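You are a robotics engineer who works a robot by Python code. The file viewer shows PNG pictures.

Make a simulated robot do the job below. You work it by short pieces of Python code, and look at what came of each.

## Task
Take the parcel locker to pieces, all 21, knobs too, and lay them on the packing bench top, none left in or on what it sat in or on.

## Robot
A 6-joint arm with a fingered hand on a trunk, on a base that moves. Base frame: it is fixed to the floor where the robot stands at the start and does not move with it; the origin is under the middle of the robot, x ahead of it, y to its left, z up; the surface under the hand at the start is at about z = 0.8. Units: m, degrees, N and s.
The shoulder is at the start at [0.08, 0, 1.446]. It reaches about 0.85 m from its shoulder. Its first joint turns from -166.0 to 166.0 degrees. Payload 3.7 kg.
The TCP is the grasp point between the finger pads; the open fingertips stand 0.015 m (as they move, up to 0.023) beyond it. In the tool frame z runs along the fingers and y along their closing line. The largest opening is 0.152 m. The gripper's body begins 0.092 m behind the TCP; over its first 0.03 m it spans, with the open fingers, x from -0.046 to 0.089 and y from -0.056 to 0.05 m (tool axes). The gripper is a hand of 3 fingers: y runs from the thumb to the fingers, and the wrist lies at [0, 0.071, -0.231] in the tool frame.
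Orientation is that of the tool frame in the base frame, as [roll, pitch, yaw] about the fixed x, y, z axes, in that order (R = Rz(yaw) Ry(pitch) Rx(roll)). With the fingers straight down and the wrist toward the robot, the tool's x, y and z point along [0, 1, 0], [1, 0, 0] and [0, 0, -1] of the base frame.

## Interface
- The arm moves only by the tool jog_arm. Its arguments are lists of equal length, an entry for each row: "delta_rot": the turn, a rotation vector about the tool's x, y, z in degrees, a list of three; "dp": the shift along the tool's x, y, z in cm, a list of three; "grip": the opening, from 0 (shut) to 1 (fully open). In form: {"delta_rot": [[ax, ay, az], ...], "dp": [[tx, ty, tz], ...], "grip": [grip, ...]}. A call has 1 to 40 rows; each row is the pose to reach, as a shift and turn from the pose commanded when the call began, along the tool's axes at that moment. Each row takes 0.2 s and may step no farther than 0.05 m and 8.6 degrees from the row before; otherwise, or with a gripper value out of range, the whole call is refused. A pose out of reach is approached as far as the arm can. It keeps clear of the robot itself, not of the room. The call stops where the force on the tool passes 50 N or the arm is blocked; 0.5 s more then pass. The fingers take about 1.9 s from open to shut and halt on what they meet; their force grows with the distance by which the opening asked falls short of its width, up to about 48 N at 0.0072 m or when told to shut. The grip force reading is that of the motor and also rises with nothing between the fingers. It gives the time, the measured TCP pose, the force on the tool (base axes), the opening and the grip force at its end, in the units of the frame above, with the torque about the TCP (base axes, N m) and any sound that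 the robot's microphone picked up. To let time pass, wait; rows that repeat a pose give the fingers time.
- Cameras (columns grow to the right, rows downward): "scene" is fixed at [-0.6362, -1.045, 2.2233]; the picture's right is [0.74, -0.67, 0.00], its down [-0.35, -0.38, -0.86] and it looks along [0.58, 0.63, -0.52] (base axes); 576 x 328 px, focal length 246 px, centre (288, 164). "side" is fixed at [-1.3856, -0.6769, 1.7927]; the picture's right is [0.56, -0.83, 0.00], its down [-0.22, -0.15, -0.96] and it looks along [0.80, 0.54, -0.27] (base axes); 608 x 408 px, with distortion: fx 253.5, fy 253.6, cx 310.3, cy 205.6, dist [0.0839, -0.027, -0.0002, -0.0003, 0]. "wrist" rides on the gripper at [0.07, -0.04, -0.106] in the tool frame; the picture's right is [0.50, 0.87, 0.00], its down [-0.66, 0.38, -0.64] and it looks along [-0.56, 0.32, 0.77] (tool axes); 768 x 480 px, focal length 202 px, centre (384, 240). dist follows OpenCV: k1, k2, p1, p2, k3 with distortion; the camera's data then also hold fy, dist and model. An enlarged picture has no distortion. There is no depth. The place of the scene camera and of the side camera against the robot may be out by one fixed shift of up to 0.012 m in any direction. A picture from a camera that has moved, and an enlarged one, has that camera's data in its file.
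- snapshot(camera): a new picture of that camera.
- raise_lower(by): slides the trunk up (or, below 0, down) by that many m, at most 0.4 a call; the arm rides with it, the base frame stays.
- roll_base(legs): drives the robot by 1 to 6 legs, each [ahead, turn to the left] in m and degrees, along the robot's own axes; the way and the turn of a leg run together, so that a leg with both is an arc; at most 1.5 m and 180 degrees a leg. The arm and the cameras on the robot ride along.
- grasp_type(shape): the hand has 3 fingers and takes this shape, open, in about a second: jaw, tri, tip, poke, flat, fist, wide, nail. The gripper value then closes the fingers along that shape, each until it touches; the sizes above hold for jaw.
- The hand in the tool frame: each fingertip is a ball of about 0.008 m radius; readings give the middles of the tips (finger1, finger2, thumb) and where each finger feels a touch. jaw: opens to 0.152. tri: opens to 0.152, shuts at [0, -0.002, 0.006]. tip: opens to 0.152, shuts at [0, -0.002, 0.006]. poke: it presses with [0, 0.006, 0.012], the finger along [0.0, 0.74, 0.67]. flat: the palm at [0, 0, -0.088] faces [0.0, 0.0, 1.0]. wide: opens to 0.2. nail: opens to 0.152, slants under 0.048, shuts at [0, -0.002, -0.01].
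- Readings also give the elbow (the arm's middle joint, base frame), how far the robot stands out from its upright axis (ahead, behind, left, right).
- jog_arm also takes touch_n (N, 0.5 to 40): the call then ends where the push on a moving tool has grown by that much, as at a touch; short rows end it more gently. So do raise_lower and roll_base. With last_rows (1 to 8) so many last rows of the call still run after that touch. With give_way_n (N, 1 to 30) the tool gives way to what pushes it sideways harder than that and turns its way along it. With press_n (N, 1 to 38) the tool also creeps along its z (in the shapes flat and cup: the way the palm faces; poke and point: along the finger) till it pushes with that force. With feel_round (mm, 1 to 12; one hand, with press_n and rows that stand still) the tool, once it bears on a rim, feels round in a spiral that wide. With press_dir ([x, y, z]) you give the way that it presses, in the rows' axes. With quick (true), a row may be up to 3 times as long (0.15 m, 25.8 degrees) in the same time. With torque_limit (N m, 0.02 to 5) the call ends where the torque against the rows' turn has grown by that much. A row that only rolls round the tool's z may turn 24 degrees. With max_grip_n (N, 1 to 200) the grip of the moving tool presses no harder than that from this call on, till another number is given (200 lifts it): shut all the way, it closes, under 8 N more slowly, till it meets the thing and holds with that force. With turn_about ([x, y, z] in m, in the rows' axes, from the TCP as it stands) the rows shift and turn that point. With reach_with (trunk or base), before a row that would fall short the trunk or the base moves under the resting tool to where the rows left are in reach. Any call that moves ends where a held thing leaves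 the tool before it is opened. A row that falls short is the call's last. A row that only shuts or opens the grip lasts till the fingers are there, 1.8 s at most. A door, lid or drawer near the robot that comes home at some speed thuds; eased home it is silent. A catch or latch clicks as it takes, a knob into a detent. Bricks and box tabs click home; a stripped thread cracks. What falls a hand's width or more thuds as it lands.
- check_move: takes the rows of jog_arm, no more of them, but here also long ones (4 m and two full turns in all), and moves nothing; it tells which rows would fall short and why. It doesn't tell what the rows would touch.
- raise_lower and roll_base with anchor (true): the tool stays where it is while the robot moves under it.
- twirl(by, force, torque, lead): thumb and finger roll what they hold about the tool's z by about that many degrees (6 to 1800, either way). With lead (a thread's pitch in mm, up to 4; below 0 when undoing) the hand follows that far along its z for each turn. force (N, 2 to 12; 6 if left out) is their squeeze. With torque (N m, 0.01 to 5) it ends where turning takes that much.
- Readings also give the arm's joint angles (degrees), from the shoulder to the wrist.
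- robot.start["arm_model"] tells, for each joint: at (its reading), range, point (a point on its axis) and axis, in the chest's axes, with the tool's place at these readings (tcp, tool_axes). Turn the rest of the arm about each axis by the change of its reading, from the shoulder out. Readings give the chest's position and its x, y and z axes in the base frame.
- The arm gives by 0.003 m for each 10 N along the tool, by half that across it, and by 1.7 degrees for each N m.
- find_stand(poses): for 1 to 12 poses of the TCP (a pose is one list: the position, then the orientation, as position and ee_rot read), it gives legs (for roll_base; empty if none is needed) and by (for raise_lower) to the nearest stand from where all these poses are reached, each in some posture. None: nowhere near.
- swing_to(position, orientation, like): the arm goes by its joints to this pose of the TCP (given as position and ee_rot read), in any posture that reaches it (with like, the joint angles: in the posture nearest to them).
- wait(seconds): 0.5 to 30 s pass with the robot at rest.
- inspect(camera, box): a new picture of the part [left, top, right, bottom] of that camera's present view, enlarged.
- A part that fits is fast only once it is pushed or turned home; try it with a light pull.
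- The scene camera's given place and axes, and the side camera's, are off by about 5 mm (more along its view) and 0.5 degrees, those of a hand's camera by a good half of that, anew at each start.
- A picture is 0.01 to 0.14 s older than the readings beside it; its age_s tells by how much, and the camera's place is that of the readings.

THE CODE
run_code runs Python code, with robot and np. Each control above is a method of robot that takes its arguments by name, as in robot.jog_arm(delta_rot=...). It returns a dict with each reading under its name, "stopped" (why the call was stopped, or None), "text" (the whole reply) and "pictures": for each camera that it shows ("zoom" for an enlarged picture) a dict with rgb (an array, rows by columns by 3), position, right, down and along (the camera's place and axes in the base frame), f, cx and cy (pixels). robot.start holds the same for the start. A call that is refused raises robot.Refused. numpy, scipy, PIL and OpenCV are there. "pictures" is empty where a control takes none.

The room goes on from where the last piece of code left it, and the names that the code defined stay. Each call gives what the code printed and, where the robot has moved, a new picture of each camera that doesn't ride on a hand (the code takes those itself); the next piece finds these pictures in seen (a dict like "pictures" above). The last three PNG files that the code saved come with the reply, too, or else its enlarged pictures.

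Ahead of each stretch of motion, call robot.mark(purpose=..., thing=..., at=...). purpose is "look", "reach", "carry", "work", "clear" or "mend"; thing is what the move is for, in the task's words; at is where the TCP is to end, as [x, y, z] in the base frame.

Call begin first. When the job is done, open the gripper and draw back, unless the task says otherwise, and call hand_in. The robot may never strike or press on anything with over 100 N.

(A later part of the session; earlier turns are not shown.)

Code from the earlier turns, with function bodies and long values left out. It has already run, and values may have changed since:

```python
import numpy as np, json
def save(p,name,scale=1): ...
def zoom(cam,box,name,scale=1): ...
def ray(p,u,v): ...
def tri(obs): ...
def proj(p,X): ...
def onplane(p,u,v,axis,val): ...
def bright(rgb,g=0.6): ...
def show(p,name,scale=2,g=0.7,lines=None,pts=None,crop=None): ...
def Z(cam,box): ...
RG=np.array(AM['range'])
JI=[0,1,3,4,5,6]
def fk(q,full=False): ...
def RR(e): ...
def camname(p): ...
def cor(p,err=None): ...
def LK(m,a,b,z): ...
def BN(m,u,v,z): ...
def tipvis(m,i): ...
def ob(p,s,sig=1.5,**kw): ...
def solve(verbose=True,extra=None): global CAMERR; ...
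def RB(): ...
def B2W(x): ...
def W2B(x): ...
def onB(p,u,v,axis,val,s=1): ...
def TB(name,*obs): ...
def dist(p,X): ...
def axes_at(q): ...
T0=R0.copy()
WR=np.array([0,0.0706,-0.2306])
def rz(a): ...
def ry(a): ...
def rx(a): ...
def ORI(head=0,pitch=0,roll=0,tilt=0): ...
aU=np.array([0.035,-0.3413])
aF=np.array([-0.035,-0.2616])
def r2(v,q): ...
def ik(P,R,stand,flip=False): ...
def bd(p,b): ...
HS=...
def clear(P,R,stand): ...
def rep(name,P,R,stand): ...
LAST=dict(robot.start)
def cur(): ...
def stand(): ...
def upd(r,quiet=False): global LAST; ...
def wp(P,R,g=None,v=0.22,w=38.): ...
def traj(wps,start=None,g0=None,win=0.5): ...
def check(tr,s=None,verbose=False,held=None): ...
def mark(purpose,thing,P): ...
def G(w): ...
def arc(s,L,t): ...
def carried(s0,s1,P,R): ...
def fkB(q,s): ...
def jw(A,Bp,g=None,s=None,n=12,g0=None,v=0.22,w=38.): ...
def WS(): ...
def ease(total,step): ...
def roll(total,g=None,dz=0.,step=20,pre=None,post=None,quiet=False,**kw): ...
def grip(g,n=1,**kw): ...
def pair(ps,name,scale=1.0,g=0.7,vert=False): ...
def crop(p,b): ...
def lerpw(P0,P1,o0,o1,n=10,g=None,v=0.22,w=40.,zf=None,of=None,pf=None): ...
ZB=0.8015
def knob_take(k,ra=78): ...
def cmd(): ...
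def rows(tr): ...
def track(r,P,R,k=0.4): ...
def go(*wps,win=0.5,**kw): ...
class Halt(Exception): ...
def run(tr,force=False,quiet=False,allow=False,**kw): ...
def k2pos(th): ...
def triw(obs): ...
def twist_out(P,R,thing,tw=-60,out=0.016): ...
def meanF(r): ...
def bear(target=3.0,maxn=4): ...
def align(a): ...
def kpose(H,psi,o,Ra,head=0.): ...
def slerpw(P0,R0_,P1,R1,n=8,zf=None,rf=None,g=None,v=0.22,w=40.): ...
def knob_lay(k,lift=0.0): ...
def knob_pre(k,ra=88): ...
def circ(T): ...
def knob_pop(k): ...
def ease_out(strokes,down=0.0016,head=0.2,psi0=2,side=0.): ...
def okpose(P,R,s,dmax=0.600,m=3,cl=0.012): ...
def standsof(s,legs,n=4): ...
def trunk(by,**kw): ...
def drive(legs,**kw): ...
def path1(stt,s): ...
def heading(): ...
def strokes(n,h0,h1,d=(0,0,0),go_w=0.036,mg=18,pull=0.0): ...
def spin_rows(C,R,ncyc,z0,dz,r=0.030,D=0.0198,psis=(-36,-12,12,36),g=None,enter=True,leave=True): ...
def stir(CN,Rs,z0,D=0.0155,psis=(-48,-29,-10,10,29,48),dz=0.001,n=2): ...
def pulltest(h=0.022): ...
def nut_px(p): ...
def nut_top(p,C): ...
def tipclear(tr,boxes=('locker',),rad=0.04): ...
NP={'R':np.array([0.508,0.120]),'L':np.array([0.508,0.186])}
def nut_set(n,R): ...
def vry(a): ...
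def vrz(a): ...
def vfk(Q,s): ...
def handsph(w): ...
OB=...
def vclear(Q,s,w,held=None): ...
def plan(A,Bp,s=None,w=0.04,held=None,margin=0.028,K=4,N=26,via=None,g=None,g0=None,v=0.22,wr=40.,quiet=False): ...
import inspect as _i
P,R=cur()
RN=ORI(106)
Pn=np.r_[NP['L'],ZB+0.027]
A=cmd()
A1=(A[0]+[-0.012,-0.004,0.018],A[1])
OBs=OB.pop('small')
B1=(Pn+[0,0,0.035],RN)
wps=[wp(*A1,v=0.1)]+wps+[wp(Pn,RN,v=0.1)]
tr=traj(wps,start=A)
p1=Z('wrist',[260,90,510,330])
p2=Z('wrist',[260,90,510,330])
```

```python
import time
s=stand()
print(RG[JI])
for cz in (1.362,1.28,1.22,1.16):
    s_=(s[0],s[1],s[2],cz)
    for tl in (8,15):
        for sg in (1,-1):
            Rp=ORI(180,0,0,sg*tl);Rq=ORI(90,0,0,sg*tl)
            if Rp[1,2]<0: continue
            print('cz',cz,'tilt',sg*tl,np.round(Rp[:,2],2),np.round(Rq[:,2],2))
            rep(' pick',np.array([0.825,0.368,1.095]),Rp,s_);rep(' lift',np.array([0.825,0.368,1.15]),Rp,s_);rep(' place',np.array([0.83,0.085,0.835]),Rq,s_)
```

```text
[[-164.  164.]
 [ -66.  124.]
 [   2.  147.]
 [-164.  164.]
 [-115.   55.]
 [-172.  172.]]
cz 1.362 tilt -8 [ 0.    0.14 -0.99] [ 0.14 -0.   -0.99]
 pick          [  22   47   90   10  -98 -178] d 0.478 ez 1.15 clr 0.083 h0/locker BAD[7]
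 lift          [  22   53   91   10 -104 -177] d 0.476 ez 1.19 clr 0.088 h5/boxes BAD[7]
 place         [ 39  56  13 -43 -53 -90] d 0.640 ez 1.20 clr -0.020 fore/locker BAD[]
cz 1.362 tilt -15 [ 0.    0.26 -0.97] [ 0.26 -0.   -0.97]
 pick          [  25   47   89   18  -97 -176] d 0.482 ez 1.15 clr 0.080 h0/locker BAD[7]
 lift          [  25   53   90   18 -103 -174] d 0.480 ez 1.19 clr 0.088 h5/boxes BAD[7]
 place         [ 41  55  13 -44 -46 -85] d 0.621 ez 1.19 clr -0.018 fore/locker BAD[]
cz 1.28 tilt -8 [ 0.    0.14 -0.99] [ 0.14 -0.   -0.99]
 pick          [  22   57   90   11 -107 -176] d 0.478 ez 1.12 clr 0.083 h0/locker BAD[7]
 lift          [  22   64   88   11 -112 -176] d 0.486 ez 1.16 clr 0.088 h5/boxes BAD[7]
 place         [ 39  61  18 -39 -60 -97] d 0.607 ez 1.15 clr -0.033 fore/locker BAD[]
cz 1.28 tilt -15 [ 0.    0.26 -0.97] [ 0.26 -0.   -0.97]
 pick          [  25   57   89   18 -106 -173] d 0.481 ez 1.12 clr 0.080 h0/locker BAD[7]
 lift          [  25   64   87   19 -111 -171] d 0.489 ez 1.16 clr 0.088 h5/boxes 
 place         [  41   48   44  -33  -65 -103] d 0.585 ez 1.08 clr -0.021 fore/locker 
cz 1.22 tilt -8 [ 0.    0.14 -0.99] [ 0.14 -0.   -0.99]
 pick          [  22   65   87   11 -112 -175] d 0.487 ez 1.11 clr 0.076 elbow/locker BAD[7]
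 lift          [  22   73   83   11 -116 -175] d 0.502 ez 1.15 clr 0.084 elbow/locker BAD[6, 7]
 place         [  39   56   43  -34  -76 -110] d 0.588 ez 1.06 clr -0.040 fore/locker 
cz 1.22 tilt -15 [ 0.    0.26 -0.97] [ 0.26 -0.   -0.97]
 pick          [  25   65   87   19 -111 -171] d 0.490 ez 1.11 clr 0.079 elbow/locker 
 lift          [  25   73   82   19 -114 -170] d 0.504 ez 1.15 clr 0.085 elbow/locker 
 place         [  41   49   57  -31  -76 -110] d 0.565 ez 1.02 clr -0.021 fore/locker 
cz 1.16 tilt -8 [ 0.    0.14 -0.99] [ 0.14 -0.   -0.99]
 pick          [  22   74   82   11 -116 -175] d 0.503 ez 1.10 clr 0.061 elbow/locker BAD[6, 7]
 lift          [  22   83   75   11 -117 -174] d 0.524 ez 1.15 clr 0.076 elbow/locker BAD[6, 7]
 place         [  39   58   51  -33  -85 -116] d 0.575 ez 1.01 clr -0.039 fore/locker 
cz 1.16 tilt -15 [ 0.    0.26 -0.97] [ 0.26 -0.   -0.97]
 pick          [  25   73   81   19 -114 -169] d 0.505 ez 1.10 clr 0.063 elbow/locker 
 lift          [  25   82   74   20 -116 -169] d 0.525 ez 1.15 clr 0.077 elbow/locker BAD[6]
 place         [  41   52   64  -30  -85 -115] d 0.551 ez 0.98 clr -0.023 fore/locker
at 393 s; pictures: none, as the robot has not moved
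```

```python
print(np.round(T0,3),WR,aU,aF); print(HS)
def ev(P,R,s,w=0.04,held=None,skip=()):
    q,d,S,E=ik(np.array(P,float),R,s);Q=q[JI]
    sv={k:OB.pop(k) for k in skip if k in OB}
    sd,col,_,_=vclear(Q[None],s,w,held);names=list(OB);OB.update(sv)
    i=np.unravel_index(np.argmin(sd),sd.shape)
    jm=np.minimum(Q-RG[JI,0],RG[JI,1]-Q)
    return dict(q=Q,d=d,clr=sd.min(),what=(names[i[2]],i[1]),col=col.min(),jm=jm.min(),jj=int(jm.argmin()))
def sh(name,e): print(name,np.round(e['q']).astype(int),'d %.3f clr %.3f %s col %.3f jm %.0f(%d)'%(e['d'],e['clr'],e['what'],e['col'],e['jm'],e['jj']))
s=stand()
for cz in (1.30,1.22,1.16):
  for tl,off in ((15,0.0),(20,0.0),(15,0.03),(20,0.03)):
    s_=(s[0],s[1],s[2],cz)
    Rp=ORI(180,0,0,tl);Rq=ORI(270,0,0,tl)
    print('cz',cz,'tilt',tl,'off',off,np.round(Rp[:,2],2),np.round(Rq[:,2],2))
    sh(' pick',ev([0.825,0.368+off,1.095],Rp,s_,skip=['sign']));sh(' lift',ev([0.825,0.368+off,1.145],Rp,s_));sh(' place',ev([0.83-off,0.075,0.835],Rq,s_))
```

```text
[[-0.     0.766  0.643]
 [ 1.     0.     0.   ]
 [ 0.     0.643 -0.766]] [ 0.      0.0706 -0.2306] [ 0.035  -0.3413] [-0.035  -0.2616]
[((0, -0.012, -0.108), 0.045), ((0, 0.008, -0.108), 0.044), ((0, 0.01, -0.14), 0.045), ((0, 0.04, -0.19), 0.04), ((0, 0.0706, -0.2306), 0.05), ((0.074, -0.042, -0.113), 0.017)]
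cz 1.3 tilt 15 off 0.0 [-0.   -0.26 -0.97] [ 0.26 -0.   -0.97]
 pick [  10   53   91  -15 -104  170] d 0.475 clr 0.000 ('locker', np.int64(9)) col 0.360 jm 2(5)
 lift [  10   60   90  -15 -109  169] d 0.480 clr 0.020 ('sign', np.int64(9)) col 0.378 jm 3(5)
 place [ 53  63  13  39 -93  43] d 0.667 clr 0.013 ('locker', np.int64(13)) col 0.292 jm 11(2)
cz 1.3 tilt 20 off 0.0 [-0.   -0.34 -0.94] [ 0.34 -0.   -0.94]
 pick [   8   53   91  -20 -103  168] d 0.477 clr -0.002 ('locker', np.int64(9)) col 0.360 jm 4(5)
 lift [   8   59   89  -21 -108  166] d 0.481 clr 0.018 ('sign', np.int64(9)) col 0.378 jm 6(5)
 place [ 55  62  13  42 -91  38] d 0.655 clr 0.019 ('locker', np.int64(13)) col 0.288 jm 11(2)
cz 1.3 tilt 15 off 0.03 [-0.   -0.26 -0.97] [ 0.26 -0.   -0.97]
 pick [   7   54   90  -17 -104  173] d 0.479 clr 0.000 ('locker', np.int64(9)) col 0.364 jm -1(5)
 lift [   7   60   89  -18 -109  171] d 0.483 clr 0.020 ('sign', np.int64(9)) col 0.381 jm 1(5)
 place [ 55  62  13  38 -94  41] d 0.645 clr 0.025 ('locker', np.int64(13)) col 0.286 jm 11(2)
cz 1.3 tilt 20 off 0.03 [-0.   -0.34 -0.94] [ 0.34 -0.   -0.94]
 pick [   5   53   89  -23 -103  170] d 0.482 clr -0.002 ('locker', np.int64(9)) col 0.364 jm 2(5)
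 lift [   5   60   88  -23 -107  168] d 0.486 clr 0.018 ('sign', np.int64(9)) col 0.382 jm 4(5)
 place [ 56  61  13  41 -91  36] d 0.634 clr 0.020 ('bench', np.int64(9)) col 0.281 jm 11(2)
cz 1.22 tilt 15 off 0.0 [-0.   -0.26 -0.97] [ 0.26 -0.   -0.97]
 pick [  10   64   88  -16 -111  168] d 0.485 clr 0.000 ('locker', np.int64(9)) col 0.387 jm 4(4)
 lift [  10   71   84  -16 -114  167] d 0.497 clr 0.020 ('sign', np.int64(9)) col 0.399 jm 1(4)
 place [ 53  70  13  39 -99  47] d 0.642 clr 0.020 ('bench', np.int64(9)) col 0.303 jm 11(2)
cz 1.22 tilt 20 off 0.0 [-0.   -0.34 -0.94] [ 0.34 -0.   -0.94]
 pick [   8   63   88  -21 -110  165] d 0.486 clr -0.002 ('locker', np.int64(9)) col 0.388 jm 5(4)
 lift [   8   71   84  -22 -113  164] d 0.498 clr 0.018 ('sign', np.int64(9)) col 0.400 jm 2(4)
 place [ 55  69  13  42 -96  43] d 0.629 clr 0.015 ('bench', np.int64(9)) col 0.299 jm 11(2)
cz 1.22 tilt 15 off 0.03 [-0.   -0.26 -0.97] [ 0.26 -0.   -0.97]
 pick [   7   64   87  -18 -111  170] d 0.488 clr 0.000 ('locker', np.int64(9)) col 0.391 jm 2(5)
 lift [   7   72   83  -19 -114  169] d 0.501 clr 0.020 ('sign', np.int64(9)) col 0.403 jm 1(4)
 place [ 55  69  13  39 -99  45] d 0.620 clr 0.015 ('bench', np.int64(9)) col 0.298 jm 11(2)
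cz 1.22 tilt 20 off 0.03 [-0.   -0.34 -0.94] [ 0.34 -0.   -0.94]
 pick [   5   64   86  -24 -110  167] d 0.490 clr -0.002 ('locker', np.int64(9)) col 0.391 jm 5(5)
 lift [   5   71   83  -24 -113  166] d 0.502 clr 0.018 ('sign', np.int64(9)) col 0.403 jm 2(4)
 place [ 56  68  13  41 -97  41] d 0.607 clr 0.009 ('bench', np.int64(9)) col 0.293 jm 11(2)
cz 1.16 tilt 15 off 0.0 [-0.   -0.26 -0.97] [ 0.26 -0.   -0.97]
 pick [  10   73   83  -16 -115  167] d 0.500 clr 0.000 ('locker', np.int64(9)) col 0.401 jm 0(4)
 lift [  10   81   77  -16 -116  167] d 0.518 clr 0.020 ('sign', np.int64(9)) col 0.407 jm -1(4)
 place [  53   75   13   40 -103   50] d 0.630 clr 0.015 ('bench', np.int64(9)) col 0.309 jm 11(2)
cz 1.16 tilt 20 off 0.0 [-0.   -0.34 -0.94] [ 0.34 -0.   -0.94]
 pick [   8   72   83  -22 -114  163] d 0.501 clr -0.002 ('locker', np.int64(9)) col 0.402 jm 1(4)
 lift [   8   80   77  -22 -115  163] d 0.518 clr 0.018 ('sign', np.int64(9)) col 0.409 jm -0(4)
 place [  55   74   13   42 -100   46] d 0.616 clr 0.011 ('bench', np.int64(9)) col 0.305 jm 11(2)
cz 1.16 tilt 15 off 0.03 [-0.   -0.26 -0.97] [ 0.26 -0.   -0.97]
 pick [   7   73   82  -19 -115  169] d 0.504 clr 0.000 ('locker', np.int64(9)) col 0.404 jm 0(4)
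 lift [   7   81   76  -19 -116  168] d 0.522 clr 0.020 ('sign', np.int64(9)) col 0.410 jm -1(4)
 place [  55   73   16   40 -105   50] d 0.607 clr 0.011 ('bench', np.int64(9)) col 0.303 jm 10(4)
cz 1.16 tilt 20 off 0.03 [-0.   -0.34 -0.94] [ 0.34 -0.   -0.94]
 pick [   5   73   82  -24 -113  165] d 0.505 clr -0.002 ('locker', np.int64(9)) col 0.405 jm 2(4)
 lift [   5   80   75  -24 -115  165] d 0.522 clr 0.018 ('sign', np.int64(9)) col 0.411 jm 0(4)
 place [  56   63   38   45 -111   55] d 0.594 clr 0.009 ('bench', np.int64(9)) col 0.285 jm 4(4)
at 393 s; pictures: none, as the robot has not moved
```

```python
def layR(dl,a,ben,tilt=0):
    return (ORI(dl,90-a) if ben=='T' else ORI(dl+180,-(90-a)))@ry(tilt)
def laykeys(u0,vc,a,ben,tilt,dl=0,H=0.12):
    D=rz(dl)@[1.,0,0];N0=np.array([u0,vc,ZB]);Fe=N0+D*H
    R=layR(dl,a,ben,tilt)
    P0=Fe+(H-0.01)*(-D*np.cos(np.radians(a))+np.array([0,0,np.sin(np.radians(a))]))
    P1=N0+D*(0.025 if ben=='T' else 0.0)+[0,0,0.028 if ben=='T' else 0.006]
    return (P0+[0,0,0.015],R),(P1,R)
def feas(keys,s,w=0.035,skip=('bench','small','sign')):
    es=[ev(P,R,s,w,skip=skip) for P,R in keys]
    m=min(min((0.602-e['d'])/0.002,e['jm']/1.0,(e['clr']-0.005)/0.002,(e['col'])/0.003) for e in es)
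    ez=min(ik(P,R,s)[3][2]-0.06-(ZB if ik(P,R,s)[3][0]>0.42 else 0.5) for P,R in keys)
    return min(m,(ez-0.01)/0.002),es
slots={'L4':(0.892,0.655),'L3':(0.757,0.655),'L2':(0.622,0.655),'L1':(0.49,0.655),'F2':(0.61,0.385),'F1':(0.483,0.385),'Ra':(0.49,0.0125),'Rb':(0.49,-0.1475),'D4':(0.892,-0.327),'D3':(0.757,-0.327),'D2':(0.622,-0.327),'D1':(0.49,-0.327)}
def table(st,names,czs=(1.05,1.12,1.2,1.28,1.36),al=(35,45),tl=(-15,0,15)):
    for n in names:
        out=[]
        for ben in 'TF':
            row=[]
            for cz in czs:
                b=max((feas(laykeys(*slots[n],a,ben,t),(*st,cz))[0],a,t) for a in al for t in tl)
                row.append('%4.0f(%d,%3d)'%b if b[0]>0 else '     --     ')
            out.append(ben+' '+' '.join(row))
        print(n,' | '.join(out))
t0=time.time()
print('A');table((0.203,0.367,15.),['L4','L3','L2','L1','F2','F1','Ra'])
print('B');table((0.203,0.10,-10.),['L1','F2','F1','Ra','Rb','D4','D3','D2','D1'])
print(time.time()-t0)
```

```text
A
L4 T    3(35,  0)   11(35,  0)    8(35,  0)      --           --      | F      --        11(45, 15)    5(45,  0)    1(45,  0)      --     
L3 T      --           --         2(35, 15)   15(35, 15)   22(35,  0) | F      --        22(35, 15)   22(35, 15)   21(45, 15)    5(45,  0)
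L2 T      --           --           --         8(35, 15)   26(35, 15) | F   19(35, 15)   33(35, 15)   34(35, 15)   36(45, 15)   35(45,  0)
L1 T      --           --           --         5(35, 15)   16(35, 15) | F   15(35, 15)   16(35, 15)   22(35,  0)   24(45,  0)   24(45,  0)
F2 T      --           --           --         2(35,  0)   11(35, 15) | F      --           --           --           --           --     
F1 T      --           --           --           --           --      | F      --           --           --         8(45,-15)   13(45,-15)
Ra T      --           --           --         7(35,-15)   24(35,-15) | F   15(35,-15)   16(45, 15)   19(45, 15)   19(45, 15)   17(45, 15)
B
L1 T      --         5(35,  0)   14(35, 15)   12(45, 15)      --      | F   33(45,-15)   27(45,-15)    9(45,-15)      --           --     
F2 T      --           --           --         9(35, 15)   25(35, 15) | F   22(35, 15)   24(35, 15)   24(35, 15)   24(35, 15)   24(35,-15)
F1 T      --           --           --         5(35, 15)   23(35, 15) | F   14(35,  0)   18(35,  0)   22(35,-15)   24(35,-15)   23(45,-15)
Ra T      --           --           --           --           --      | F      --           --         7(35,-15)    8(35,  0)    9(35,  0)
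Rb T      --           --           --         6(35,-15)   12(35,  0) | F   11(35,-15)   15(35,-15)   20(35,  0)   21(45,  0)   20(45,  0)
D4 T      --           --           --           --           --      | F    4(35,  0)   12(35, 15)      --           --           --     
D3 T    3(35, 15)    4(35,  0)   15(35,-15)   17(35,-15)      --      | F    3(35,-15)   52(35, 15)   31(45, 15)   14(45, 15)      --     
D2 T      --           --         2(35,-15)   16(35,-15)   30(35,-15) | F   36(35,  0)   41(35,  0)   43(45, 15)   38(45, 15)    9(45, 15)
D1 T      --           --           --         9(35,-15)   25(35,-15) | F   27(35, 15)   29(45, 15)   29(45, 15)   29(45, 15)   17(45, 15)
4.554682731628418
at 393 s; pictures: none, as the robot has not moved
```

```python
SK=('bench','small','sign','locker','rodR','rodL')
def best(keysf,opts,st,czs=(1.05,1.12,1.2,1.28,1.36,1.44),skip=SK,w=0.035):
    row=[]
    for cz in czs:
        b=max((feas(keysf(o),(*st,cz),w,skip)[0],o) for o in opts)
        row.append('%3.0f%-12s'%(b[0],str(b[1]).replace(' ','')) if b[0]>0 else ' -- '+' '*11)
    return ' '.join(row)
for st in ((0.203,0.13,-10.),(0.203,0.09,-10.)):
    print('stand',st)
    for nm,P,hs,ps in (('roof',[0.825,0.368,1.095],(180,),(0,)),('Bup',[0.913,0.368,1.058],(180,),(-10,-15,-20)),('Blo',[0.913,0.368,0.93],(180,),(0,-10,-15,-20)),('SLup90',[0.838,0.538,1.058],(90,),(0,)),('SLup-90',[0.838,0.538,1.058],(-90,),(0,)),('SMup-90',[0.838,0.368,1.058],(-90,),(0,)),('SMup90',[0.838,0.368,1.058],(90,),(0,)),('SRup-90',[0.838,0.2,1.058],(-90,),(0,)),('DLup',[0.743,0.46,1.056],(180,),(0,)),('DRup',[0.743,0.275,1.056],(180,),(0,)),('DLlo',[0.743,0.46,0.93],(180,),(0,)),('DRlo',[0.743,0.275,0.93],(180,),(0,)),('SLlo90',[0.838,0.538,0.93],(90,),(0,)),('shelf-90',[0.83,0.368,0.962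],(-90,),(0,)),('shelf90',[0.83,0.368,0.962],(90,),(0,))):
        tl=(0,) if nm.startswith('shelf') else (-20,-10,0,10,20)
        print('%-8s'%nm,best(lambda o:[(np.array(P),ORI(o[0],o[1],0,o[2]))],[(h,p_,t) for h in hs for p_ in ps for t in tl],st))
    for nm,P,hs,tl in (('roofP',[0.83,0.08,0.835],(90,-90),(-15,0,15)),('shelfP',[0.83,-0.123,0.825],(0,180),(0,))):
        for h in hs: print('%-8s'%nm,best(lambda o:[(np.array(P),ORI(o[0],0,0,o[1]))],[(h,t) for t in tl],st,skip=('bench','small','sign')))
    table(st,['L1','L2','D4','Ra','Rb'])
```

```text
stand (0.203, 0.13, -10.0)
roof      10(180,0,-20)   10(180,0,0)     12(180,0,-20)   19(180,0,-20)   20(180,0,-20)   20(180,0,-20) 
Bup        3(180,-20,0)    3(180,-20,0)    3(180,-20,0)    3(180,-20,0)    3(180,-20,0)    3(180,-20,0) 
Blo       16(180,-10,-20)  16(180,-20,10)  19(180,-20,0)   21(180,-20,-10)  12(180,-20,-20)  --            
SLup90    --              --              --              --              --              --            
SLup-90   --              --               2(-90,0,20)     5(-90,0,20)     2(-90,0,20)    --            
SMup-90    4(-90,0,20)     6(-90,0,10)     8(-90,0,10)    15(-90,0,20)    24(-90,0,20)    33(-90,0,20)  
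SMup90    --              --              --              --               4(90,0,-20)     1(90,0,-20)  
SRup-90   --              --              --               3(-90,0,-10)   10(-90,0,20)    20(-90,0,20)  
DLup       5(180,0,0)      8(180,0,10)    11(180,0,20)    16(180,0,-20)   27(180,0,-20)   32(180,0,-20) 
DRup      --              --              --               4(180,0,-20)   15(180,0,-20)   13(180,0,-20) 
DLlo       9(180,0,20)    13(180,0,20)    22(180,0,-20)   32(180,0,-20)   34(180,0,-20)   23(180,0,-20) 
DRlo      --              --              11(180,0,-20)   14(180,0,-20)   12(180,0,-10)   21(180,0,20)  
SLlo90    --              --              --              --              --              --            
shelf-90   4(-90,0,0)     10(-90,0,0)     12(-90,0,0)      9(-90,0,0)      0(-90,0,0)     --            
shelf90   --              --              --              --              --              --            
roofP     --              --              --              --              --              --            
roofP     --              --               8(-90,15)      18(-90,15)       9(-90,15)      --            
shelfP    --              --              --              --              --              --            
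shelfP    12(180,0)       14(180,0)       18(180,0)       11(180,0)       --              --            
L1 T      --           --         9(35, 15)   23(35, 15)    5(45, 15) | F   31(45,-15)   27(45,-15)   22(45,-15)      --           --     
L2 T    3(35,  0)    7(35, 15)   19(35, 15)    5(35, 15)      --      | F   40(35,-15)   32(45,-15)   14(45,-15)      --           --     
D4 T      --           --           --           --           --      | F    2(45, 15)    3(35, 15)      --           --           --     
Ra T      --           --           --           --         6(35, 15) | F      --           --        10(35,-15)   13(35,  0)   12(35,  0)
Rb T      --           --           --         5(35,-15)   16(35,-15) | F   15(35,-15)   15(35,-15)   22(35,  0)   23(45,  0)   24(45,  0)
stand (0.203, 0.09, -10.0)
roof      11(180,0,-20)   14(180,0,-10)   16(180,0,-10)   22(180,0,-20)   23(180,0,-20)   23(180,0,-20) 
Bup        3(180,-20,-10)   3(180,-20,0)    3(180,-20,0)    3(180,-20,0)    3(180,-20,0)    3(180,-20,-10)
Blo       19(180,-15,-20)  19(180,-15,-20)  22(180,-20,-10)  20(180,-20,-20)   6(180,-20,-20)  --            
SLup90    --              --              --              --              --              --            
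SLup-90   --              --              --              --              --              --            
SMup-90    9(-90,0,20)     9(-90,0,20)    14(-90,0,10)    19(-90,0,20)    28(-90,0,20)    25(-90,0,20)  
SMup90    --              --              --               1(90,0,-20)    --              --            
SRup-90   --              --              --               5(-90,0,20)    13(-90,0,20)    23(-90,0,20)  
DLup       8(180,0,-10)   11(180,0,0)     13(180,0,0)     20(180,0,-20)   31(180,0,-20)   37(180,0,-20) 
DRup      --              --              --               6(180,0,-20)   18(180,0,-20)   17(180,0,-20) 
DLlo      12(180,0,0)     17(180,0,-20)   26(180,0,-20)   36(180,0,-20)   31(180,0,-20)   13(180,0,-20) 
DRlo      --               1(180,0,-20)   13(180,0,-20)   18(180,0,-20)   17(180,0,-20)   24(180,0,10)  
SLlo90    --              --              --              --              --              --            
shelf-90  --               3(-90,0,0)      5(-90,0,0)      2(-90,0,0)     --              --            
shelf90   --              --              --              --              --              --            
roofP     --              --              --              --              --              --            
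roofP     --               1(-90,15)      10(-90,15)      19(-90,15)      12(-90,15)      --            
shelfP    --              --              --              --              --              --            
shelfP     8(180,0)       10(180,0)       13(180,0)       17(180,0)        1(180,0)       --            
L1 T    2(45,  0)    4(35, 15)   16(35, 15)    8(45, 15)      --      | F   33(45,-15)   22(45,-15)    5(45,-15)      --           --     
L2 T    8(35, 15)   14(35, 15)    4(35, 15)      --           --      | F   25(45,-15)   14(45,-15)      --           --           --     
D4 T      --           --           --           --           --      | F    2(45,  0)   14(45, 15)    0(45, 15)      --           --     
Ra T      --           --           --           --           --      | F      --           --         6(35,-15)    6(35,  0)    7(35,  0)
Rb T      --           --           --         6(35,-15)   12(35,  0) | F   11(35,-15)   15(35,-15)   18(35,  0)   20(45,  0)   19(45,  0)
at 393 s; pictures: none, as the robot has not moved
```

```python
s=stand();print(LAST.get('stands out'))
def ring(s,r,z,n=48): 
    a=np.linspace(0,2*np.pi,n,endpoint=False);return [B2W(np.array([s[0]+r*np.cos(x),s[1]+r*np.sin(x),z])) for x in a]
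ps=Z('scene',[225,215,325,300]);pd=Z('side',[285,280,395,375]);pw=WS()
show(cor(ps),'a.png',1.2,g=0.5,pts=ring(s,0.268,0.2)+ring(s,0.304,0.0))
show(cor(pd),'b.png',1.2,g=0.5,pts=ring(s,0.268,0.2)+ring(s,0.304,0.0))
show(cor(pw),'c.png',1.6,g=0.6,pts=[x for x in ring(s,0.268,0.2)])
```

```text
[0.305, 0.268, 0.304, 0.322]
at 393 s; pictures: a.png, b.png, c.png
```

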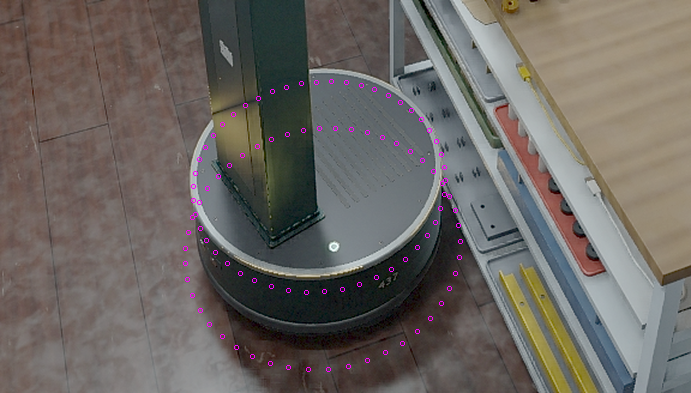

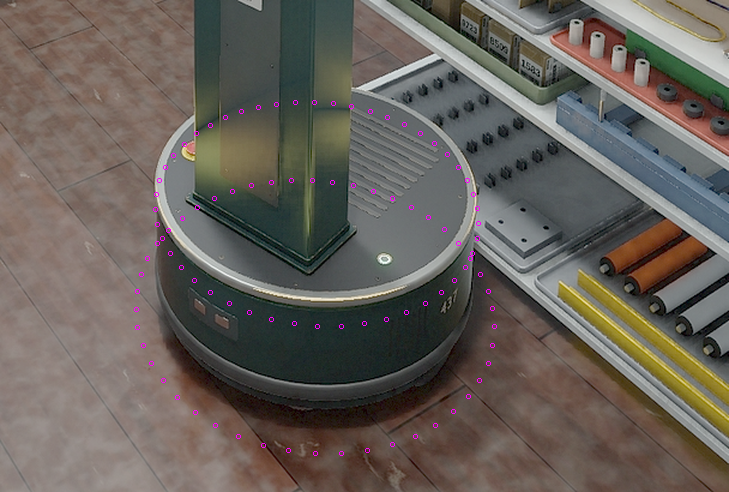

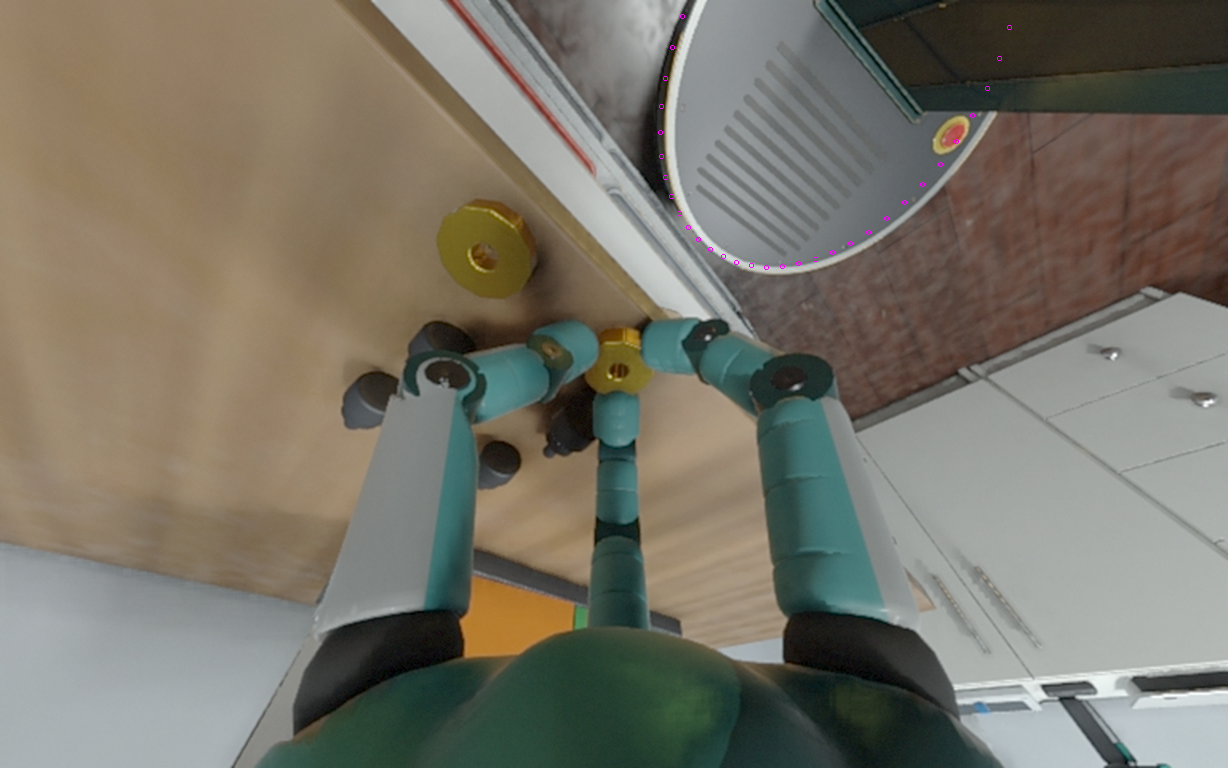

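```python
def L(a,b): return (B2W(np.array(a,float)),B2W(np.array(b,float)))
ps=Z('scene',[270,165,430,328]);pd=Z('side',[325,225,505,400])
ln=[]
for u in (0.484,):
    ln+=[L([u,-0.424,ZB],[u,0.732,ZB]),L([u,-0.424,0],[u,0.732,0]),L([u,-0.424,0],[u,-0.424,ZB]),L([u,0.732,0],[u,0.732,ZB])]
ln+=[L([0.484,0.732,ZB],[1.024,0.732,ZB]),L([0.484,-0.424,ZB],[1.024,-0.424,ZB]),L([1.024,-0.424,ZB],[1.024,0.732,ZB])]
show(cor(ps),'a.png',1.6,g=0.5,lines=ln)
show(cor(pd),'b.png',1.6,g=0.5,lines=ln)
```

```text
at 393 s; pictures: a.png, b.png
```

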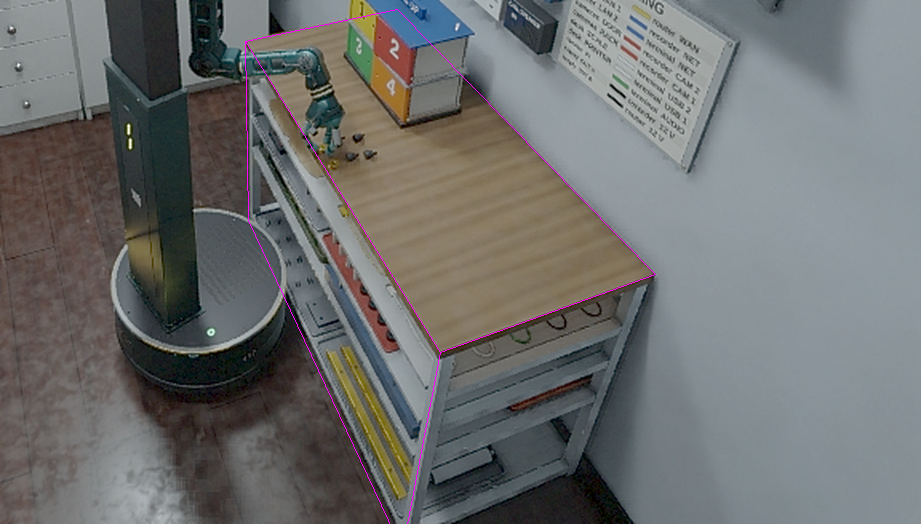

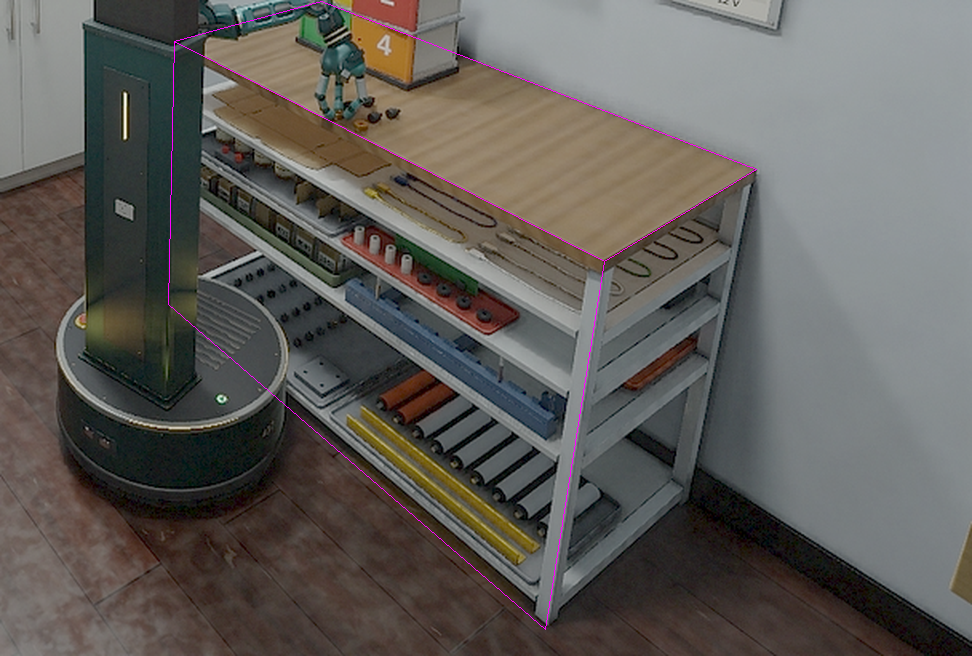

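```python
print(robot.start.get('stands out'));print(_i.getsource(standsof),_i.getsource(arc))
s=stand()
legs=[[-0.035,-45],[0,-59],[0.14,0],[0.075,54]]
ss=standsof(s,legs,4);print(np.round(ss[-1],3))
Hh=(np.array([0.735,0.31,1.16]),ORI(155,0,0,-8))
for s_ in [s]+list(ss): sh(str(np.round(s_[:3],3)),ev(*Hh,tuple(s_[:3])+(s[3],)))
sM=tuple(ss[-1][:3])
for cz in (1.22,1.18):
  for tl in (-15,-18):
    s_=sM+(cz,);print(cz,tl)
    sh(' hover',ev(*Hh,s_));sh(' pick',ev([0.825,0.338,1.097],ORI(180,0,0,tl),s_,skip=['sign']));sh(' lift',ev([0.825,0.338,1.147],ORI(180,0,0,tl),s_));sh(' place',ev([0.80,-0.313,0.835],ORI(90,0,0,tl),s_))
```

```text
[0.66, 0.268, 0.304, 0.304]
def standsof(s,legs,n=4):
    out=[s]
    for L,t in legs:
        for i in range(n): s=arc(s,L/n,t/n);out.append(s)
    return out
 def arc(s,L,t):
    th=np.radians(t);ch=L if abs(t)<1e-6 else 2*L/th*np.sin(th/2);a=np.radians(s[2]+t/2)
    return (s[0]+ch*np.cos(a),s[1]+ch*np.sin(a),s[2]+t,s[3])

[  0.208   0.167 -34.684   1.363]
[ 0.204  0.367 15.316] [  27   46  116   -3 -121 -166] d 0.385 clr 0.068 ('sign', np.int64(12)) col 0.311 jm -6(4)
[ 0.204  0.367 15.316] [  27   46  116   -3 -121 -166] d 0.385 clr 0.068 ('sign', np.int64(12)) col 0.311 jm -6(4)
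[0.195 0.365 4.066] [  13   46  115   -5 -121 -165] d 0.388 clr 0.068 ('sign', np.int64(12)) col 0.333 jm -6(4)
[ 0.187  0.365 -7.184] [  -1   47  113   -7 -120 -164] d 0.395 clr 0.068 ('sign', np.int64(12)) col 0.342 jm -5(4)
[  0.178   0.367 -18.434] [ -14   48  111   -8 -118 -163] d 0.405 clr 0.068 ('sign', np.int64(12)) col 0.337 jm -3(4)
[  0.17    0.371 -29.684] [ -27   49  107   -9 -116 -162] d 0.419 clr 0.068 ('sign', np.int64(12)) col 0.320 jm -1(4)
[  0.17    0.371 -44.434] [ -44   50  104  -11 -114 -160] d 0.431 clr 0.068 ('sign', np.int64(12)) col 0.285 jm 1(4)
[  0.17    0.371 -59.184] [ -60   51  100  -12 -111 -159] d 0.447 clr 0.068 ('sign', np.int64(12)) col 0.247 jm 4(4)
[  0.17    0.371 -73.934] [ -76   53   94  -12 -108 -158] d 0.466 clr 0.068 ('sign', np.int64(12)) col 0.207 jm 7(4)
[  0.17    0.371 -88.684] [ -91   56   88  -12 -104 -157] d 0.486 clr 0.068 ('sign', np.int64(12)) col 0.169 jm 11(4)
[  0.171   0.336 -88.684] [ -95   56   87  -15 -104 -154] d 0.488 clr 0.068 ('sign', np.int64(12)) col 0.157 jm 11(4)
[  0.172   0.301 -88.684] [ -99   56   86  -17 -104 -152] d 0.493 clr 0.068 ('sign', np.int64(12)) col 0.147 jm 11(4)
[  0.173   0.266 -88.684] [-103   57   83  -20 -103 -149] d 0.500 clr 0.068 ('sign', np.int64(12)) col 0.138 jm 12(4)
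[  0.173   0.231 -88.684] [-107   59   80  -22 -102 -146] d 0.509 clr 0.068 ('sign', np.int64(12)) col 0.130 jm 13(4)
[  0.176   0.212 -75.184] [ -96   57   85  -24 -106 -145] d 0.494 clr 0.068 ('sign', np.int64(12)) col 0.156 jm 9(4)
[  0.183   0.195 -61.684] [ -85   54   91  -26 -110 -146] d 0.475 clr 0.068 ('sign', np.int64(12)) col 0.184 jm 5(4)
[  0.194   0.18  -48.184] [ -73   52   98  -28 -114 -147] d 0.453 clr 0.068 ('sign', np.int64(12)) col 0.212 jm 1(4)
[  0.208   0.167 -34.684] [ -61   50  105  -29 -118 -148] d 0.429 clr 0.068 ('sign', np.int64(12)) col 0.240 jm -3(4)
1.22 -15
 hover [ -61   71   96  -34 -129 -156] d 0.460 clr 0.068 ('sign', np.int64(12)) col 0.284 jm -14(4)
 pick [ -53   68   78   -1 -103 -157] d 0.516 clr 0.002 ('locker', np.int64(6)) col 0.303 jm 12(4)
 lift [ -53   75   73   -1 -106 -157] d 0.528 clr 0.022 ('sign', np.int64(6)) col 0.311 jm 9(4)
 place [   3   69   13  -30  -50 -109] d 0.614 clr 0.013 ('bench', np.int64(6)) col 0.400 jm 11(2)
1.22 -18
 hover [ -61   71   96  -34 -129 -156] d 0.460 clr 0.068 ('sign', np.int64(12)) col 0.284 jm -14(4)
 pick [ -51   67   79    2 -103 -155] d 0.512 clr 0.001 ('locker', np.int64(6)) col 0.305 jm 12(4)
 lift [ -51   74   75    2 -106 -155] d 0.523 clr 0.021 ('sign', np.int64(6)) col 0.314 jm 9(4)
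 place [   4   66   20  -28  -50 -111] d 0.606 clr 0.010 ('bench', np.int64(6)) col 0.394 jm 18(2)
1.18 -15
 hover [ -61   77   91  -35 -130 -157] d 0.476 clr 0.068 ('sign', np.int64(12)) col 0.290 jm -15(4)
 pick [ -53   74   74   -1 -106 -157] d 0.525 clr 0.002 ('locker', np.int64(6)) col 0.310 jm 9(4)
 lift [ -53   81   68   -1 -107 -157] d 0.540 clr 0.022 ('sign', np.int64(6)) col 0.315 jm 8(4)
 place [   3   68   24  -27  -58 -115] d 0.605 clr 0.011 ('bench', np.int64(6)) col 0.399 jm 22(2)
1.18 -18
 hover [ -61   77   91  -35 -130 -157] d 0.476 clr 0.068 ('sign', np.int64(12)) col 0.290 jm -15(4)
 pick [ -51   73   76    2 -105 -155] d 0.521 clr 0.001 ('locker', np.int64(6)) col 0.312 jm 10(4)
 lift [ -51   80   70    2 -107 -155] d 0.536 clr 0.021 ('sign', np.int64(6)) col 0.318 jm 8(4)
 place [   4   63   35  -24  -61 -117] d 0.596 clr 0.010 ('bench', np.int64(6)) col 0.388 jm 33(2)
at 393 s; pictures: none, as the robot has not moved
```

```python
OB['poster']=([1.002,-0.55,0.93],[1.03,0.0,1.4])
legs=[[-0.035,-45],[0,-59],[0.165,0],[0.072,54]]
ss=standsof(s,legs,4);print(np.round(ss[-1],3))
Hh=(np.array([0.795,0.335,1.15]),ORI(163,-8,0,-14))
es=[ev(*Hh,tuple(s_[:3])+(s[3],)) for s_ in ss]+[ev(*Hh,tuple(ss[-1][:3])+(cz,)) for cz in (1.3,1.24,1.18)]
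for e in es[::2]+es[-1:]: sh('',e)
P,R=cmd()
A1=(P+[0,0,0.05],R)
wps=plan(A1,Hh,w=0.042,g=G(0.044),g0=G(0.040))
tr=[(P+[0,0,0.0005],R,G(0.034)),(P+[0,0,0.001],R,G(0.040)),(P+[0,0,0.002],R,G(0.040))]+traj([wp(P+[0,0,0.025],R,v=0.1),wp(*A1,v=0.18)]+wps,start=(P+[0,0,0.002],R),g0=G(0.040))
check(tr,verbose=True)
```

```text
[  0.207   0.145 -34.684   1.363]
 [  26   44  110    6 -105 -165] d 0.408 clr 0.033 ('sign', np.int64(12)) col 0.306 jm 7(5)
 [  -1   45  107    2 -103 -163] d 0.418 clr 0.033 ('sign', np.int64(12)) col 0.336 jm 9(5)
 [ -27   47  101    0  -98 -162] d 0.443 clr 0.033 ('sign', np.int64(12)) col 0.315 jm 10(5)
 [ -60   51   93   -3  -93 -159] d 0.471 clr 0.033 ('sign', np.int64(12)) col 0.245 jm 13(5)
 [ -91   56   80   -4  -86 -158] d 0.510 clr 0.033 ('sign', np.int64(12)) col 0.169 jm 14(5)
 [-100   57   77  -11  -85 -151] d 0.518 clr 0.033 ('sign', np.int64(12)) col 0.145 jm 21(5)
 [-109   60   69  -18  -82 -144] d 0.539 clr 0.033 ('sign', np.int64(12)) col 0.129 jm 28(5)
 [ -86   55   81  -21  -90 -143] d 0.507 clr 0.033 ('sign', np.int64(12)) col 0.182 jm 25(4)
 [ -62   49   95  -23  -99 -145] d 0.461 clr 0.033 ('sign', np.int64(12)) col 0.237 jm 16(4)
 [ -62   66   91  -24 -110 -150] d 0.477 clr 0.033 ('sign', np.int64(12)) col 0.275 jm 5(4)
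 [ -62   75   85  -25 -113 -151] d 0.496 clr 0.033 ('sign', np.int64(12)) col 0.285 jm 2(4)
plan cost 1.57 len 0.44 clr 0.028 (locker, sphere 12, at 17) own 0.067 zmax 1.150
[0.508 0.185 0.821] [  49   -8  113  -26  -74 -139] 0.397 0.060 elbow/column
[0.508 0.185 0.822] [  49   -8  113  -26  -74 -139] 0.397 0.060 elbow/column
[0.508 0.185 0.823] [  49   -8  113  -26  -74 -139] 0.396 0.060 elbow/column
[0.508 0.185 0.827] [  49   -8  114  -26  -75 -139] 0.393 0.060 elbow/column
[0.508 0.185 0.84 ] [  49   -8  117  -25  -77 -141] 0.382 0.062 elbow/column
[0.513 0.187 0.865] [  48   -7  121  -24  -82 -143] 0.365 0.066 elbow/column
[0.525 0.193 0.894] [  47   -5  126  -23  -87 -146] 0.345 0.074 elbow/column
[0.544 0.203 0.922] [  44   -2  129  -21  -91 -149] 0.329 0.086 elbow/column
[0.563 0.213 0.95 ] [  42    1  133  -19  -95 -151] 0.315 0.100 elbow/column
[0.582 0.223 0.979] [  40    5  135  -17  -99 -154] 0.303 0.116 h0/locker
[0.601 0.234 1.008] [  39    9  138  -15 -103 -156] 0.292 0.106 h0/locker
[0.62  0.245 1.037] [  37   13  139  -13 -106 -158] 0.284 0.103 h0/locker
[0.642 0.258 1.066] [  35   18  140  -11 -109 -159] 0.282 0.104 h0/locker
[0.667 0.272 1.092] [  33   23  138   -8 -110 -161] 0.289 0.107 h0/locker
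[0.698 0.287 1.114] [  31   29  134   -4 -111 -162] 0.309 0.111 h0/locker
[0.732 0.304 1.129] [  29   34  127    0 -110 -163] 0.340 0.117 h0/locker
[0.766 0.321 1.141] [  27   40  118    3 -107 -164] 0.375 0.125 h1/locker
[0.787 0.331 1.148] [  26   43  112    5 -105 -165] 0.400 0.132 h1/locker
[0.795 0.335 1.15 ] [  26   44  110    6 -105 -165] 0.408 0.135 h1/locker
rows 19 OK lo [  26   -8  110  -26 -111 -165] hi [  49   44  140    6  -74 -139] step [2 6 8 4 5 3] dmax 0.408 clr 0.060 elbow/column @ 0
at 393 s; pictures: none, as the robot has not moved
```

```python
mark('clear','left nut',P+[0,0,0.05]);run(tr[:6])
mark('reach','roof',Hh[0]);run(tr[6:])
pw=WS();pz=Z('scene',[295,180,345,222])
show(cor(pw),'a.png',1.5,lines=[L([0.8235,0.2897,1.1065],[0.8235,0.447,1.1065]),L([0.8365,0.2897,1.1065],[0.8365,0.447,1.1065]),L([0.735,0.188,1.0733],[0.924,0.188,1.0733]),L([0.924,0.188,1.0733],[0.924,0.548,1.0733])])
show(pz,'b.png',1.0)
```

```text
rows 6 OK lo [  48   -8  113  -26  -82 -143] hi [  49   -7  121  -24  -74 -139] step [1 1 4 1 5 2] dmax 0.397 clr 0.060 elbow/column @ 0
t 395.4 P [0.5116 0.1868 0.8636] z [ 0.005  0.002 -1.   ] y [-0.297  0.955 -0.   ] F [-0.1 -0.4 -0.3] M [0.   0.02 0.01] w 0.0407 ff 0.1 q [  48   -7  121  -25  -82 -143] stand [ 0.204  0.367 15.316  1.363] stopped None ["joints allow a turn about the tool's z of: [50.0, -20.0]", 'stops so far: 1, the hardest at 52 N']
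rows 13 OK lo [  26   -5  110  -23 -111 -165] hi [  47   44  140    6  -87 -146] step [2 6 8 4 4 3] dmax 0.408 clr 0.075 elbow/column @ 0
t 398.4 P [0.7946 0.3346 1.1506] z [ 0.195  0.193 -0.962] y [-0.949  0.286 -0.135] F [-1.2  0.7  0.4] M [-0.01  0.03 -0.03] w 0.0443 ff 0.0 q [  26   44  110    6 -105 -165] stand [ 0.204  0.367 15.316  1.363] stopped None ["joints allow a turn about the tool's z of: [40.0, -10.0]", 'stops so far: 1, the hardest at 52 N']
at 398 s; pictures: scene, side, a.png, b.png
```

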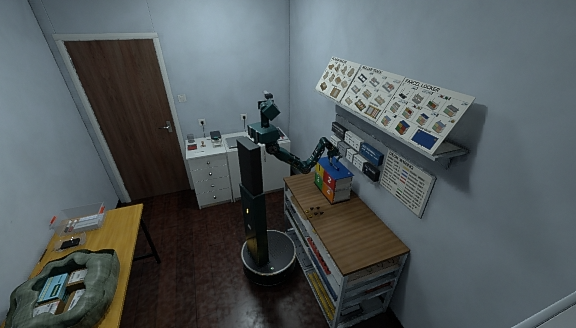

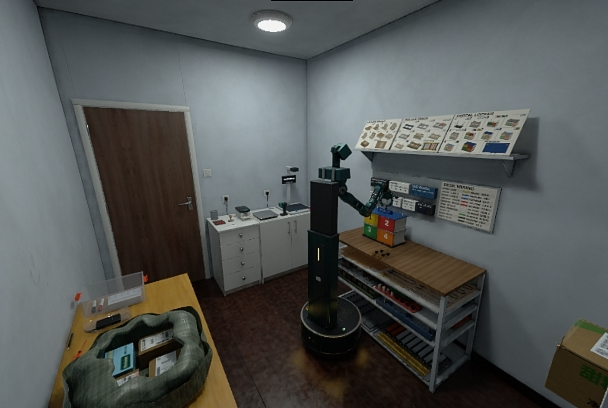

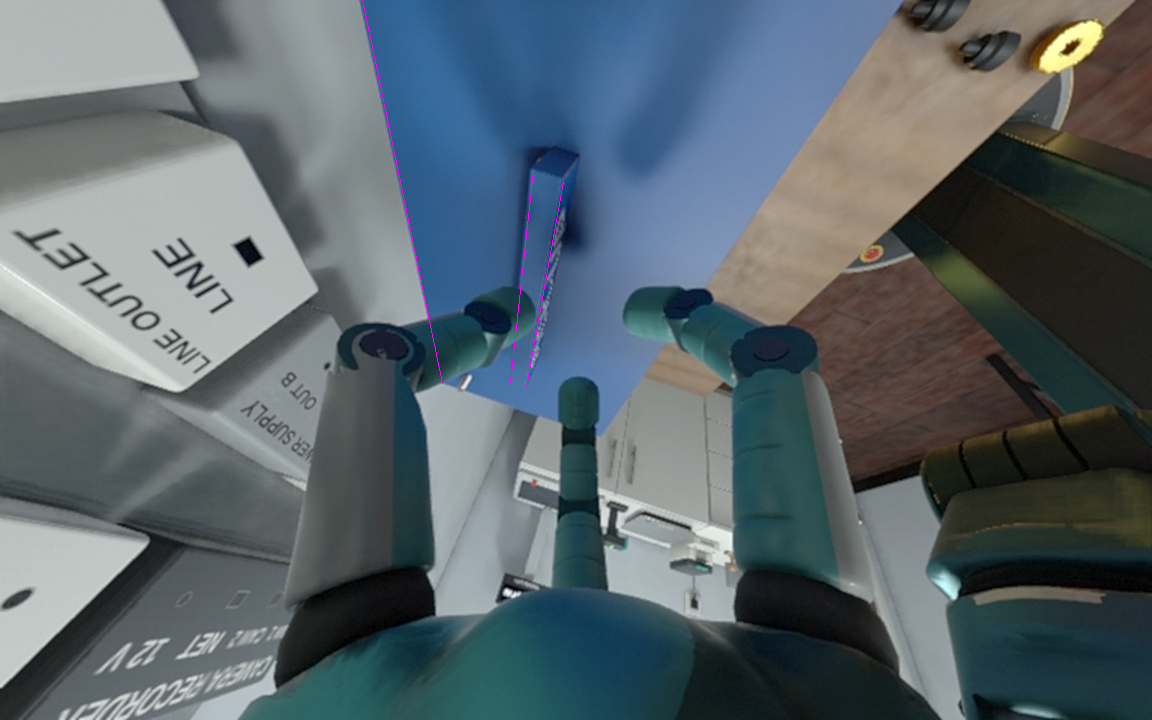

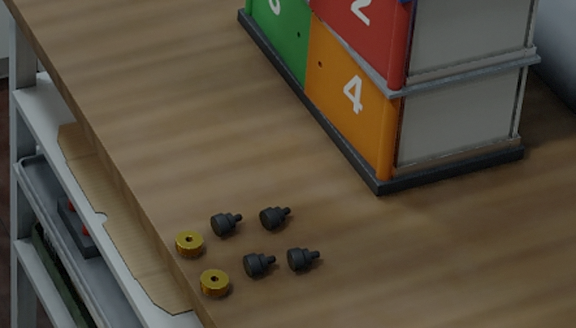

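```python
mark('reach','roof',np.array([0.825,0.338,1.097]))
r=drive(legs,anchor=True)
print(r['text'])
```

```text
t 425.0 P [0.7954 0.3299 1.1509] z [ 0.198  0.195 -0.96 ] y [-0.945  0.296 -0.135] F [ 0.5 -0.5  0.2] M [0.01 0.01 0.01] w 0.0443 ff 0.0 q [ -61   50   96  -23  -99 -145] stand [  0.208   0.143 -34.497   1.362] stopped None ['stops so far: 1, the hardest at 52 N']
time: 425.0
position: [0.8611, 0.0057, 1.1509]
ee_rot: [-172.0, 14.1, -127.6]
force: [0.3, -0.7, 0.2]
moment: [0.01, 0.01, 0.01]
width: 0.0443
finger_force: 0.0
shape: tip
fingertips: [[0.0258, 0.0153, 0.0061], [-0.026, 0.0152, 0.0057], [0.0001, -0.0301, 0.0048]]
joint angles: [-61.2, 49.5, 0.0, 95.9, -22.6, -99.1, -144.9]
elbow: [0.5716, 0.0104, 1.1652]
trunk travel left (down, up): [-0.723, 0.117]
robot x, y, heading: [0.2489, 0.0574, -56.6]
stands out: [0.459, 0.268, 0.53, 0.304]
chest position: [0.247, 0.0539, 1.362]
chest axes: [[0.5498, -0.8353, -0.0002], [0.8353, 0.5498, -0.0002], [0.0003, -0.0001, 1.0]]
stops so far: 1, the hardest at 52 N
at 425 s; pictures: scene, side
```

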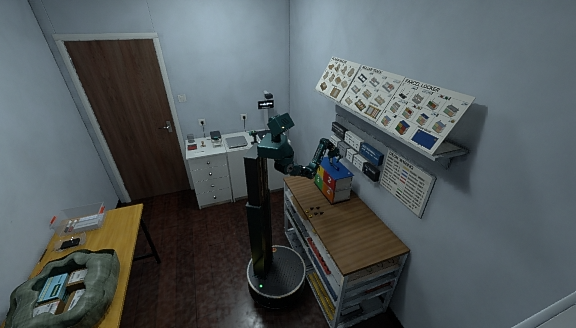

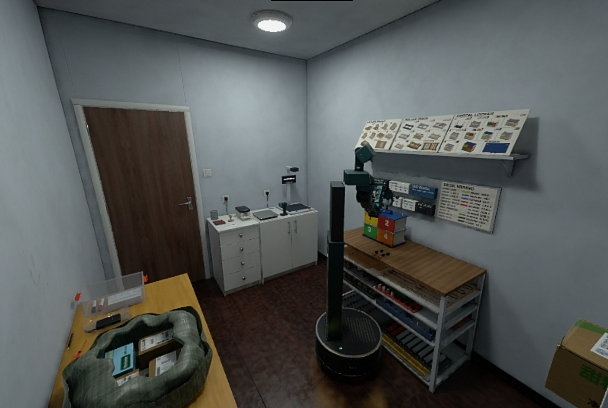

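```python
pw=Z('wrist',[270,60,500,300])
sg=[L([0.8235,0.2897,1.1065],[0.8235,0.447,1.1065]),L([0.8365,0.2897,1.1065],[0.8365,0.447,1.1065]),L([0.8235,0.2897,1.1065],[0.8365,0.2897,1.1065]),L([0.8235,0.2897,1.1065],[0.8235,0.2897,1.0733]),L([0.735,0.188,1.0733],[0.735,0.548,1.0733]),L([0.924,0.188,1.0733],[0.924,0.548,1.0733])]
show(cor(pw),'a.png',1.5,lines=sg)
s=stand();Rg=ORI(180,0,0,-16);Pg=np.array([0.825,0.338,1.097])
def rectpts(lo,hi,zs,step=0.06):
    o=[]
    for z in zs:
        for u in np.linspace(lo[0],hi[0],int(np.ceil((hi[0]-lo[0])/step))+1):
            for v in (lo[1],hi[1]): o.append((u,v,z))
        for v in np.linspace(lo[1],hi[1],int(np.ceil((hi[1]-lo[1])/step))+1)[1:-1]:
            for u in (lo[0],hi[0]): o.append((u,v,z))
    return np.array(o)
RP=rectpts((0.735,0.188),(0.924,0.548),(1.06,));heldR=(RP-Pg)@Rg
sv=OB.pop('sign');OB['locker']=([0.722,0.188,0.8],[0.927,0.549,1.069])
A1=(Pg+[-0.004,0,0.062],Rg);Rq=ORI(90,0,0,-16);Pq=np.array([0.785,-0.313,1.035])
wpsR=plan(A1,(Pq,Rq),w=0.013,held=heldR,margin=0.024)
OB['sign']=sv
for w_ in wpsR[::2]: print(np.round(w_[0],3),np.round(w_[1][:,2],2),np.round(w_[1][:,1],2))
tr=traj([wp(*A1)]+wpsR,start=(Pg,Rg));check(tr)
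```

```text
plan cost 4.36 len 0.69 clr 0.003 (poster, sphere 16, at 25) own 0.064 zmax 1.173
[0.821 0.294 1.163] [-0.07  0.24 -0.97] [-1.    0.01  0.07]
[0.822 0.207 1.17 ] [-0.17  0.22 -0.96] [-0.98  0.1   0.2 ]
[0.82  0.121 1.173] [-0.24  0.26 -0.94] [-0.93  0.23  0.3 ]
[0.813 0.044 1.17 ] [-0.25  0.31 -0.92] [-0.85  0.38  0.36]
[ 0.802 -0.022  1.163] [-0.24  0.36 -0.9 ] [-0.75  0.52  0.4 ]
[ 0.79  -0.074  1.151] [-0.21  0.37 -0.9 ] [-0.65  0.64  0.41]
[ 0.779 -0.116  1.137] [-0.17  0.36 -0.92] [-0.55  0.74  0.4 ]
[ 0.771 -0.151  1.121] [-0.13  0.33 -0.93] [-0.45  0.82  0.35]
[ 0.766 -0.184  1.104] [-0.08  0.28 -0.96] [-0.34  0.89  0.3 ]
[ 0.765 -0.216  1.086] [-0.02  0.22 -0.97] [-0.24  0.94  0.22]
[ 0.767 -0.248  1.068] [ 0.06  0.15 -0.99] [-0.14  0.98  0.14]
[ 0.774 -0.281  1.051] [ 0.15  0.08 -0.99] [-0.06  1.    0.07]
[ 0.785 -0.313  1.035] [ 0.28 -0.   -0.96] [0. 1. 0.]
rows 23 OK lo [ -55   52   53  -24 -111 -161] hi [   3   67   80    4  -74 -122] step [4 3 2 3 6 5] dmax 0.572 clr 0.071 h0/boxes @ 7
at 425 s; pictures: a.png
```

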